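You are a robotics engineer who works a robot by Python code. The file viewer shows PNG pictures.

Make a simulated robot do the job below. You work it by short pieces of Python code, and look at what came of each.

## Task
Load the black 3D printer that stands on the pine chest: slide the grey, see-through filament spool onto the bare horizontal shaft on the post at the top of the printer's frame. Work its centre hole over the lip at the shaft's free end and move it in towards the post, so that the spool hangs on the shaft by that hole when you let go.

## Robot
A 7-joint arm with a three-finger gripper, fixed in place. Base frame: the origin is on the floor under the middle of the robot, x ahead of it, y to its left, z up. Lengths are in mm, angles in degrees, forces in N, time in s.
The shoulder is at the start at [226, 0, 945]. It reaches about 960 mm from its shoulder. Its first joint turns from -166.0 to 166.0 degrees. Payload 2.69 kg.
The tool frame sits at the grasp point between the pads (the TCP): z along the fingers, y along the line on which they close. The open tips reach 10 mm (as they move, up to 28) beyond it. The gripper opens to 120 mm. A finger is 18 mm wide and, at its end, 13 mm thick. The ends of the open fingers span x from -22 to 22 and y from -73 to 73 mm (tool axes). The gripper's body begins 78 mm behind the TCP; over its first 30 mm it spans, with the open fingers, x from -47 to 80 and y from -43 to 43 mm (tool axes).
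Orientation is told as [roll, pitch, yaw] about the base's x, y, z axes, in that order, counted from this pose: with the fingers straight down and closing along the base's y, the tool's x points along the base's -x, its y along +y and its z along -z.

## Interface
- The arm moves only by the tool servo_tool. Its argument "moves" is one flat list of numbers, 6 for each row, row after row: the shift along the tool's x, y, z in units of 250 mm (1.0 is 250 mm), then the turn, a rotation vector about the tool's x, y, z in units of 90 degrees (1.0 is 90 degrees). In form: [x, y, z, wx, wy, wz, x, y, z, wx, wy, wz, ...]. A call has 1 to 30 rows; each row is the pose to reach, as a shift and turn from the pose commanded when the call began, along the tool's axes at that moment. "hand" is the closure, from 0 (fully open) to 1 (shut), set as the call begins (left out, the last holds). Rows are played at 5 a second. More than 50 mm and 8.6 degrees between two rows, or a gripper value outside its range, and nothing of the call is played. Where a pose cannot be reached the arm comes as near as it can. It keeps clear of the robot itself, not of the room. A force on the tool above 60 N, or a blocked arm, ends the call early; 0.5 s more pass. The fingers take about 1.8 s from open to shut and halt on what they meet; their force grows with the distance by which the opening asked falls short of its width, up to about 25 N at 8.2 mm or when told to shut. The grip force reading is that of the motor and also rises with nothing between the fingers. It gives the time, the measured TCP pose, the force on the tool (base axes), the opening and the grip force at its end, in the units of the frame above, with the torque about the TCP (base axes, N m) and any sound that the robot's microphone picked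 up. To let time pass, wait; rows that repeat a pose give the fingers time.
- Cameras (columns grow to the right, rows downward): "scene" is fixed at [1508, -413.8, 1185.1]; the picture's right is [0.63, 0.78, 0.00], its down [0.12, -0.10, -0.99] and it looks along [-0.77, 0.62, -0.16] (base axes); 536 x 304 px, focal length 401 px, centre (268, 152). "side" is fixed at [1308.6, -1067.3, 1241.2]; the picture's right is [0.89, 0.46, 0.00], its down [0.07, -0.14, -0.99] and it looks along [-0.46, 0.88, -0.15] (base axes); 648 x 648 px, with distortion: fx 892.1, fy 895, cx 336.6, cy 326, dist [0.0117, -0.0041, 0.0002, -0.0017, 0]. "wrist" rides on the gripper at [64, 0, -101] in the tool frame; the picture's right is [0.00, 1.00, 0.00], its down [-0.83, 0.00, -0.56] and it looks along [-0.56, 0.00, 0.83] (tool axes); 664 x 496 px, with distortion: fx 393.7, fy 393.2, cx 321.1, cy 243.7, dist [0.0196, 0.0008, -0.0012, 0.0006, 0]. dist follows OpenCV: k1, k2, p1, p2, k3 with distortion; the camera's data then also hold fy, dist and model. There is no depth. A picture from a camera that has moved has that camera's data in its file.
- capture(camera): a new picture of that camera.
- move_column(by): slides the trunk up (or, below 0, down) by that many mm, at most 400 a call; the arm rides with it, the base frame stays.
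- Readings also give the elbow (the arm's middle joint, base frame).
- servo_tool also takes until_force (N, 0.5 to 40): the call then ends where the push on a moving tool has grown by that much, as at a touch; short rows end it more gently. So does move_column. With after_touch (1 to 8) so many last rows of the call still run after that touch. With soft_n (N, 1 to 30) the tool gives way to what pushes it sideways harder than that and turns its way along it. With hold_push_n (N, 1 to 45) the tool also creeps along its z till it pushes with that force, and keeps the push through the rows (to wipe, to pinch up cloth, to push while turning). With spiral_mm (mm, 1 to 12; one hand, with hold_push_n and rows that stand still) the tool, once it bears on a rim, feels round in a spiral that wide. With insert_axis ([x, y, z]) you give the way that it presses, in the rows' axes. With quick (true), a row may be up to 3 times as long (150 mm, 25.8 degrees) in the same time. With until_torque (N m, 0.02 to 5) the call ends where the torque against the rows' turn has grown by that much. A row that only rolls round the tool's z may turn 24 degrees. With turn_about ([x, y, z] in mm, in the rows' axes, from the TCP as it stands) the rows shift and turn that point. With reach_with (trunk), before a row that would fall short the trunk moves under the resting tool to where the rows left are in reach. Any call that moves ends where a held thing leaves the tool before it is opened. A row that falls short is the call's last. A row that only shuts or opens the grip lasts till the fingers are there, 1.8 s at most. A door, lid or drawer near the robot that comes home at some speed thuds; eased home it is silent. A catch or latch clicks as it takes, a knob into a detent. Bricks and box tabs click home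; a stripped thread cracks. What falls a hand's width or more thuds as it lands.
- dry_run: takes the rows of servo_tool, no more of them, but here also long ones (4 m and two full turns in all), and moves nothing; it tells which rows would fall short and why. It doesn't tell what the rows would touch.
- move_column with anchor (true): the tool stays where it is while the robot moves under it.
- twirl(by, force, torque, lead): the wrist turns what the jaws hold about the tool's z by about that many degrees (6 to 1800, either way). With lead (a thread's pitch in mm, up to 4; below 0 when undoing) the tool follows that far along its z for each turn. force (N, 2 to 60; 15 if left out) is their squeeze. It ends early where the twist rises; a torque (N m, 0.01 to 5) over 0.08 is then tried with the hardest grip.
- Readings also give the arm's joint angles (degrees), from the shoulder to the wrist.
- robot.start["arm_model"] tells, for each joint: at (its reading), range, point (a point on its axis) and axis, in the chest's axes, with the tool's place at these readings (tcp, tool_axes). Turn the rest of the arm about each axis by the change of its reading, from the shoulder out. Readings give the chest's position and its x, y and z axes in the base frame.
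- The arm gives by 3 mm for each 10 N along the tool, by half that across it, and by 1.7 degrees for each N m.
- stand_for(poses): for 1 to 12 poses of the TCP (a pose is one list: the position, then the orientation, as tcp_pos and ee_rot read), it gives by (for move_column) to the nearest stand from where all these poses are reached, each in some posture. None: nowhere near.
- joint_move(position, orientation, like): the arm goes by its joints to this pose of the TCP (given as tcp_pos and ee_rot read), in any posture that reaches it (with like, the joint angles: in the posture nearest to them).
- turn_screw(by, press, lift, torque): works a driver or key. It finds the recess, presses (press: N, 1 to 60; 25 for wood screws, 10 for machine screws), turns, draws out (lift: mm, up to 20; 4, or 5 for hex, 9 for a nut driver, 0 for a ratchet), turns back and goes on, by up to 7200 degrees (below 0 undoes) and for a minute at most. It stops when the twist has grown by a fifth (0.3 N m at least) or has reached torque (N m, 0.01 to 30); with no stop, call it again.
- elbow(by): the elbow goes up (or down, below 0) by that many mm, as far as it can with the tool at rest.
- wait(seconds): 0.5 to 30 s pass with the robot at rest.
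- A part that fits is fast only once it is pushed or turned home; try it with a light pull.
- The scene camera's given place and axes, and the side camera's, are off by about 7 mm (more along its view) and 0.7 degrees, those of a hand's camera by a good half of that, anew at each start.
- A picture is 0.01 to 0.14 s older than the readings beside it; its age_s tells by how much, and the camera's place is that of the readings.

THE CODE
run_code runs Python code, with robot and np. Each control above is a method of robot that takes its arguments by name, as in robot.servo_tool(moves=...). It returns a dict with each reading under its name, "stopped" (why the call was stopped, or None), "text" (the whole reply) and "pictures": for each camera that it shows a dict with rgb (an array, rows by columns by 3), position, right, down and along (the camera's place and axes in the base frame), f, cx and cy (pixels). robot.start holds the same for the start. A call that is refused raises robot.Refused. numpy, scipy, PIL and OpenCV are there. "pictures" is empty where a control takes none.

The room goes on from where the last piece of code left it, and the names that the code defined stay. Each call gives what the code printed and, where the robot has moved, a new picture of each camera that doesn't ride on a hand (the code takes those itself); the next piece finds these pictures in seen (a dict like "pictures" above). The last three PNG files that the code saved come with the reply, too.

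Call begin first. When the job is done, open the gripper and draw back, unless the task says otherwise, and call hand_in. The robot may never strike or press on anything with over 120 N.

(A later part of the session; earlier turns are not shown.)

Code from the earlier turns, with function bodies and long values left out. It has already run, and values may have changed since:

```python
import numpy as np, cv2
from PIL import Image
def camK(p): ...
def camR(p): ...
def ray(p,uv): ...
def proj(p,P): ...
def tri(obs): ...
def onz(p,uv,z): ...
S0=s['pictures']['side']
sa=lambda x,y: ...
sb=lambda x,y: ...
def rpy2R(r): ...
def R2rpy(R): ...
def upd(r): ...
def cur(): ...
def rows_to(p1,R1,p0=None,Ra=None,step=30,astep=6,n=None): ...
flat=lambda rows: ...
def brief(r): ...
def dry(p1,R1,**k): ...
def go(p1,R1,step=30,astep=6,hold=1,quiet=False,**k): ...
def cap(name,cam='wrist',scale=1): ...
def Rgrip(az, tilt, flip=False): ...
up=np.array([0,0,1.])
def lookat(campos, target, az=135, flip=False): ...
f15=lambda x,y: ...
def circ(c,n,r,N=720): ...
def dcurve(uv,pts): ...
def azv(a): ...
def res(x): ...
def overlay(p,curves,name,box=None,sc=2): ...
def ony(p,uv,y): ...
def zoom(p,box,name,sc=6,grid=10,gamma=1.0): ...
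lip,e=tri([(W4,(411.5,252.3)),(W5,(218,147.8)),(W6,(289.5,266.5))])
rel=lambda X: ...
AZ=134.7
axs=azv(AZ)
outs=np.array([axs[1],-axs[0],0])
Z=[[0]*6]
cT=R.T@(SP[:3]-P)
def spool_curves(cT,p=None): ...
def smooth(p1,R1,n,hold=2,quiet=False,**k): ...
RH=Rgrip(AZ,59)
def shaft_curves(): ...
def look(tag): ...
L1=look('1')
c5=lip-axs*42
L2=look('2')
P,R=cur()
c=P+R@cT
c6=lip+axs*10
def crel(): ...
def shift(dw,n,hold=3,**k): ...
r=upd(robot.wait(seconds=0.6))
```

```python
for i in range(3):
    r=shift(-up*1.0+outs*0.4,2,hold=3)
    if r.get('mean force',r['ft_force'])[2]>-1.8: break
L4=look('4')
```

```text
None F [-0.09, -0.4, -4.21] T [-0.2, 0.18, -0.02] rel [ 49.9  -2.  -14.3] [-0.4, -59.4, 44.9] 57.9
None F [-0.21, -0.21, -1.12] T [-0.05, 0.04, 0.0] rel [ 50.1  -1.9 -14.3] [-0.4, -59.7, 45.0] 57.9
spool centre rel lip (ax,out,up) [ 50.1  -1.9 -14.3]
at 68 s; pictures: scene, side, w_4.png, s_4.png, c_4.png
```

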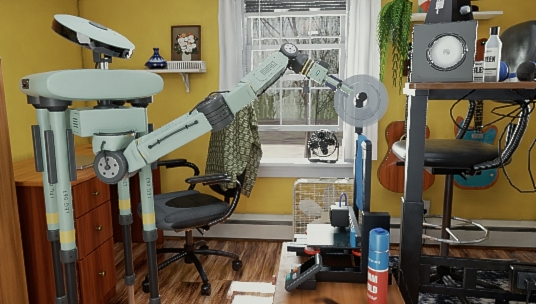

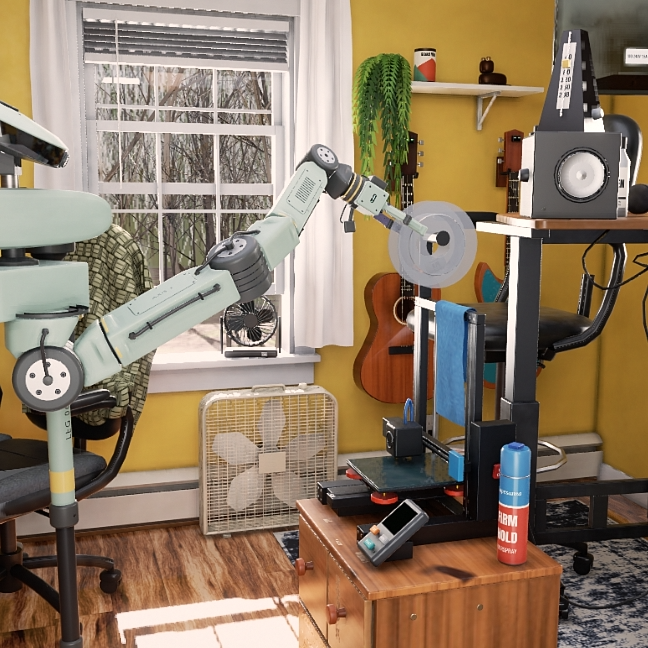

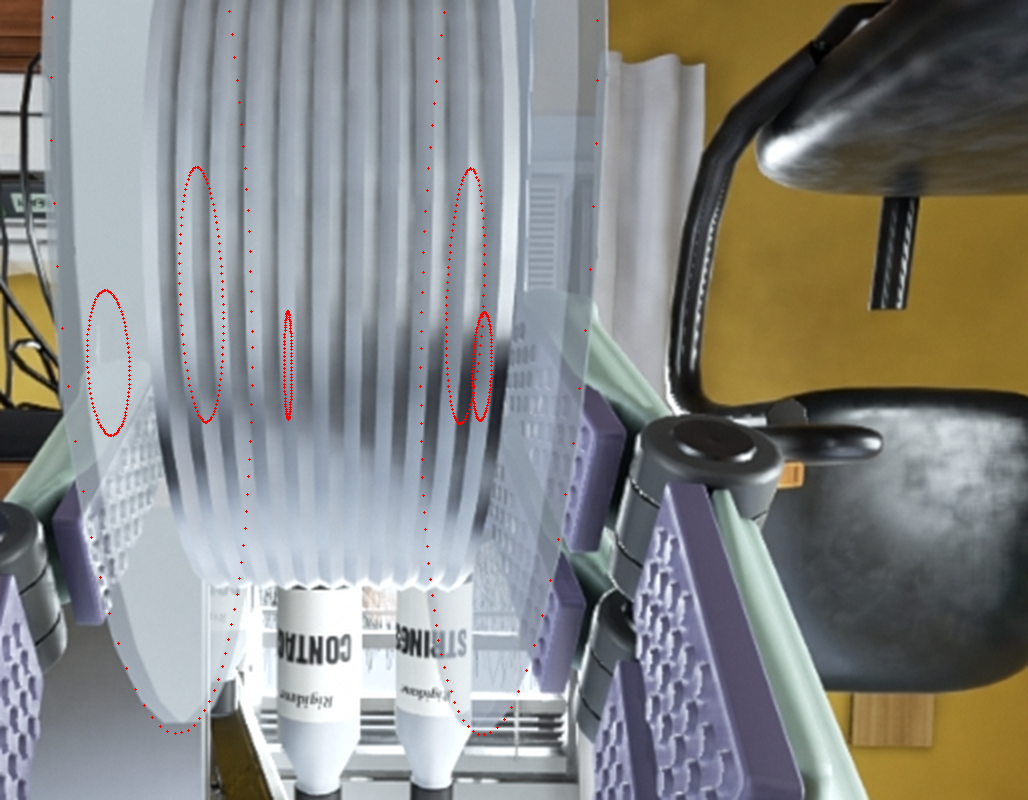

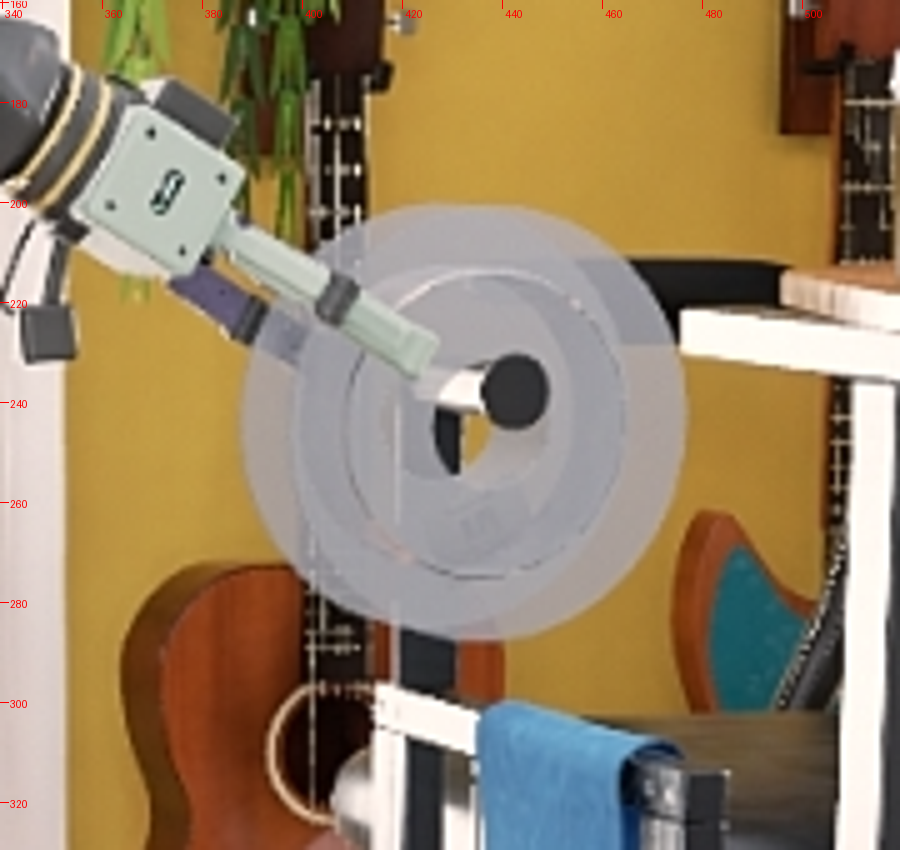

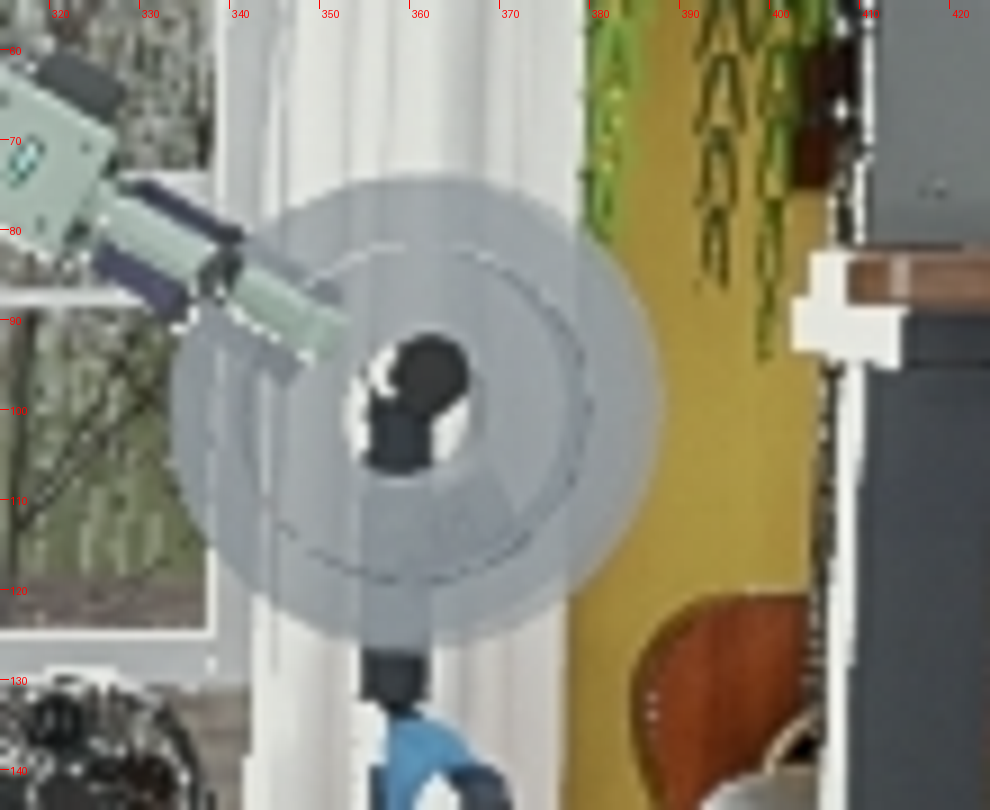

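```python
r=upd(robot.servo_tool(moves=flat(Z*4),hand=0.46));brief(r)
r=upd(robot.servo_tool(moves=flat(Z*5),hand=0.2));brief(r)
P,R=cur()
if r['gripper_width']>90 and np.linalg.norm(r['ft_force'])<3:
    r=shift(-R[:,2]*85,8,hold=1,until_force=5)
    r=upd(robot.servo_tool(moves=flat(Z*3),hand=0.0));brief(r)
W=cap('w_5',scale=1.5)
S=robot.capture(camera='side')['pictures']['side'];zoom(S,(340,160,520,330),'s_5',sc=5,grid=20)
```

```text
{'stopped': None, 'time_s': 70.0, 'tcp_pos': [569.6, 693.4, 1170.0], 'ee_rot': [-0.5, -59.5, 44.9], 'ft_force': [0.5, -0.1, -0.4], 'ft_torque': [0.0, 0.0, -0.01], 'gripper_width': 64.9, 'grasp_force': 0.1, 'joint angles': [-42.4, 115.1, -70.8, 50.2, -126.6, 80.0, -134.2], 'elbow': [444.0, 242.4, 1105.1], 'trunk travel left (down, up)': [-519.0, 94.0]}
{'stopped': None, 'time_s': 71.6, 'tcp_pos': [569.8, 693.4, 1169.9], 'ee_rot': [-0.5, -59.5, 44.9], 'ft_force': [-0.2, 0.0, -0.1], 'ft_torque': [0.04, 0.01, 0.04], 'gripper_width': 95.6, 'grasp_force': 0.1, 'joint angles': [-42.4, 115.1, -70.8, 50.2, -126.6, 80.0, -134.2], 'elbow': [444.0, 242.4, 1105.1], 'trunk travel left (down, up)': [-519.0, 94.0]}
None F [0.8, -0.2, 0.2] T [-0.01, 0.0, 0.02] rel [ 50.8 -74.5  28. ] [-0.5, -59.5, 44.9] 95.6
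{'stopped': None, 'time_s': 76.6, 'tcp_pos': [517.2, 643.1, 1213.0], 'ee_rot': [-0.5, -59.5, 44.9], 'ft_force': [-1.1, -1.0, -0.2], 'ft_torque': [-0.01, 0.03, -0.02], 'gripper_width': 119.3, 'grasp_force': 0.1, 'joint angles': [-39.1, 115.9, -61.1, 62.4, -129.8, 92.3, -131.6], 'elbow': [454.0, 223.7, 1113.1], 'trunk travel left (down, up)': [-519.0, 94.0]}
at 77 s; pictures: scene, side, w_5.png, s_5.png
```

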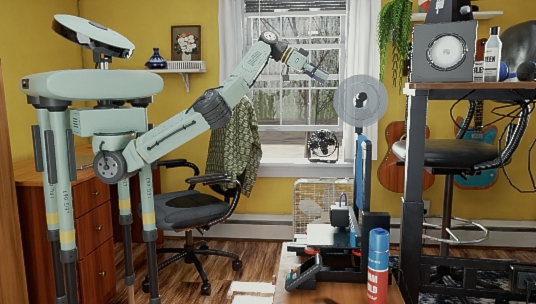

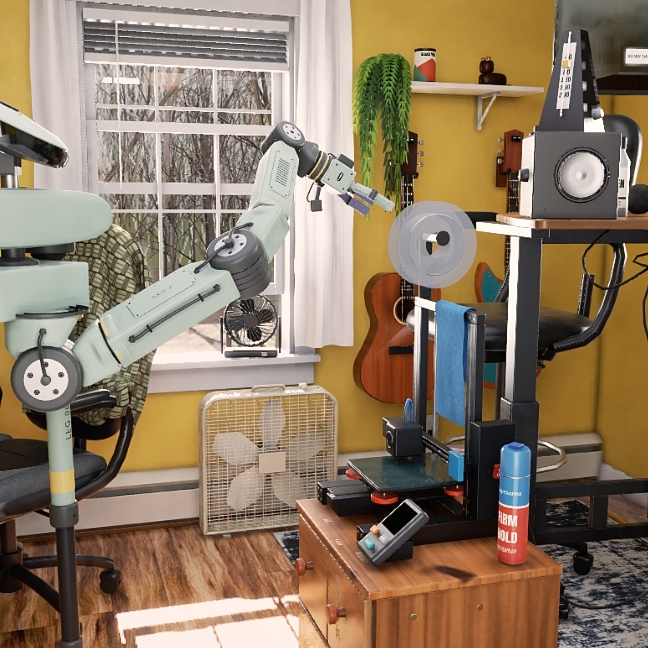

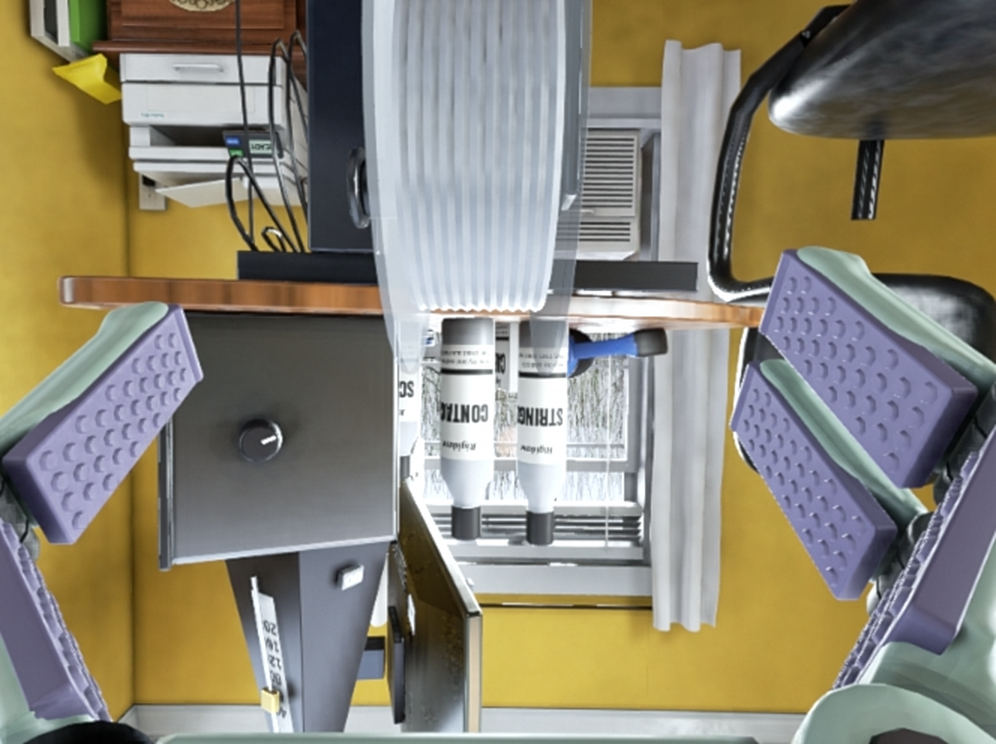

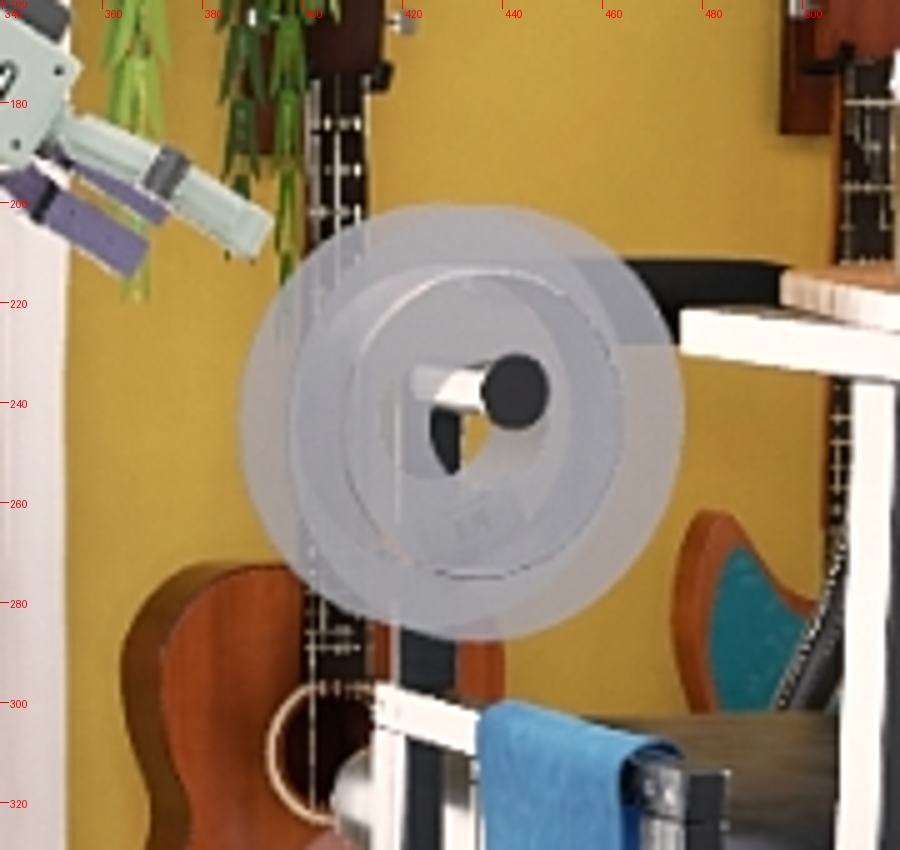

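```python
P,R=cur()
r=smooth(P-outs*130-axs*110-up*70,Rgrip(AZ,55),12,quiet=True)
r=upd(robot.wait(seconds=6));print(r['text'])
W=robot.capture(camera='wrist')['pictures']['wrist'];Image.fromarray(W['rgb'][::-1,::-1]).resize((996,744),Image.LANCZOS).save('w_6.png')
S=robot.capture(camera='side')['pictures']['side']
Image.fromarray(np.hstack([S0['rgb'][170:640,280:620],S['rgb'][170:640,280:620]])).resize((1360,940),Image.LANCZOS).save('cmp.png')
```

```text
{'stopped': None, 'time_s': 79.5, 'tcp_pos': [502.1, 472.7, 1142.3], 'ee_rot': [-0.4, -54.8, 45.1], 'ft_force': [0.6, -0.3, -0.6], 'ft_torque': [0.01, 0.01, -0.01], 'gripper_width': 119.3, 'grasp_force': 0.2, 'joint angles': [-11.6, 109.3, -50.4, 104.3, -114.7, 104.7, -116.8], 'elbow': [544.7, 91.4, 1082.3], 'trunk travel left (down, up)': [-519.0, 94.0]}
time_s: 85.5
tcp_pos: [502.1, 472.9, 1142.5]
ee_rot: [-0.4, -54.8, 45.1]
ft_force: [-0.4, 0.1, -0.5]
mean force: [0.01, -0.05, -0.05]
ft_torque: [0.01, 0.01, -0.01]
gripper_width: 119.3
grasp_force: 0.1
joint angles: [-11.6, 109.4, -50.4, 104.3, -114.7, 104.8, -116.8]
elbow: [546.0, 93.2, 1083.7]
trunk travel left (down, up): [-519.0, 94.0]
chest position: [125.4, 0.5, 941.1]
chest axes: [[1.0, 0.0, 0.0], [0.0, 1.0, 0.0], [0.0, 0.0, 1.0]]
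at 86 s; pictures: scene, side, w_6.png, cmp.png
```

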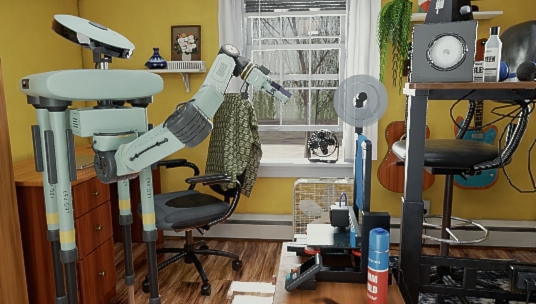

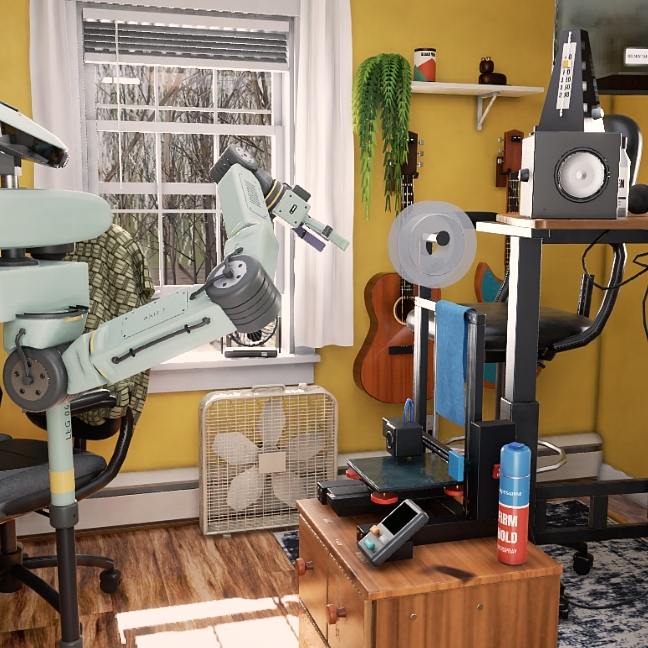

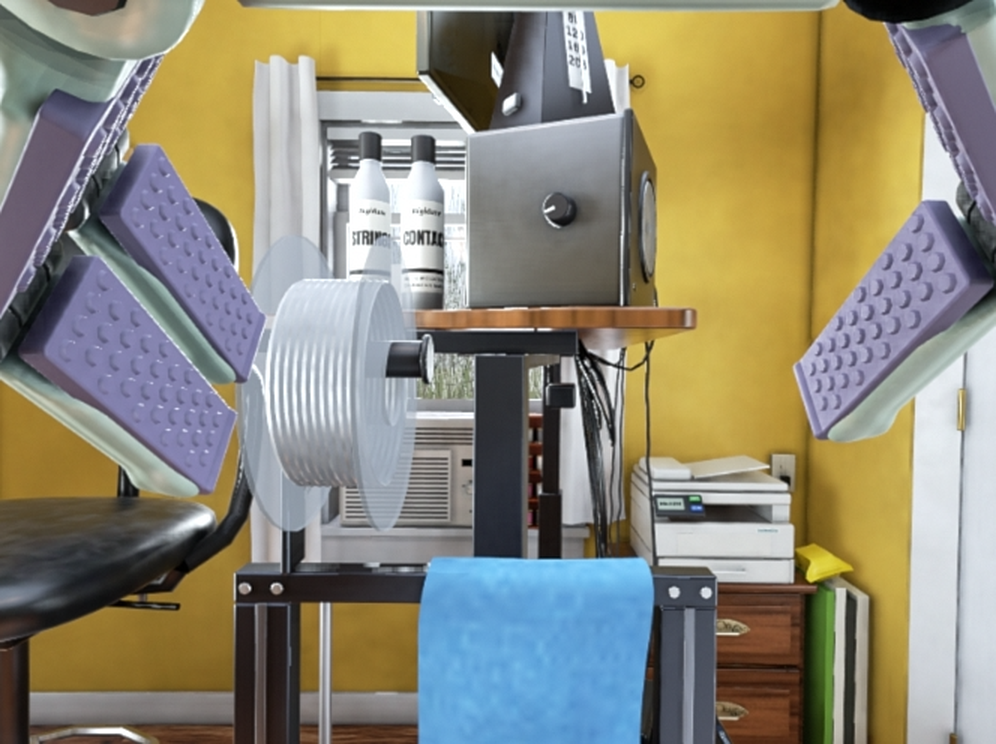

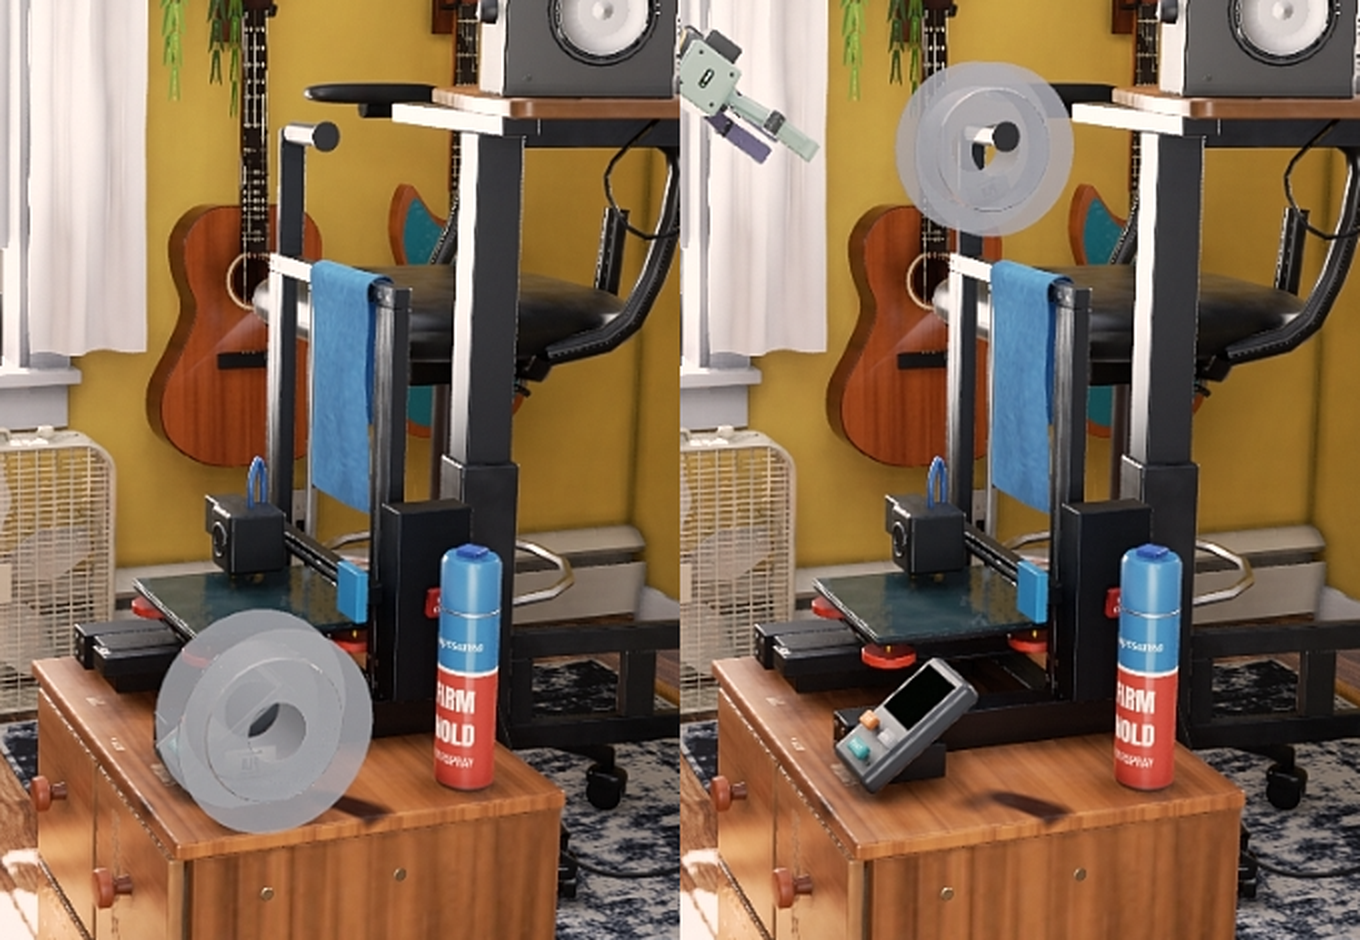

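Request:
hand_in()

```text
Handed in.
```

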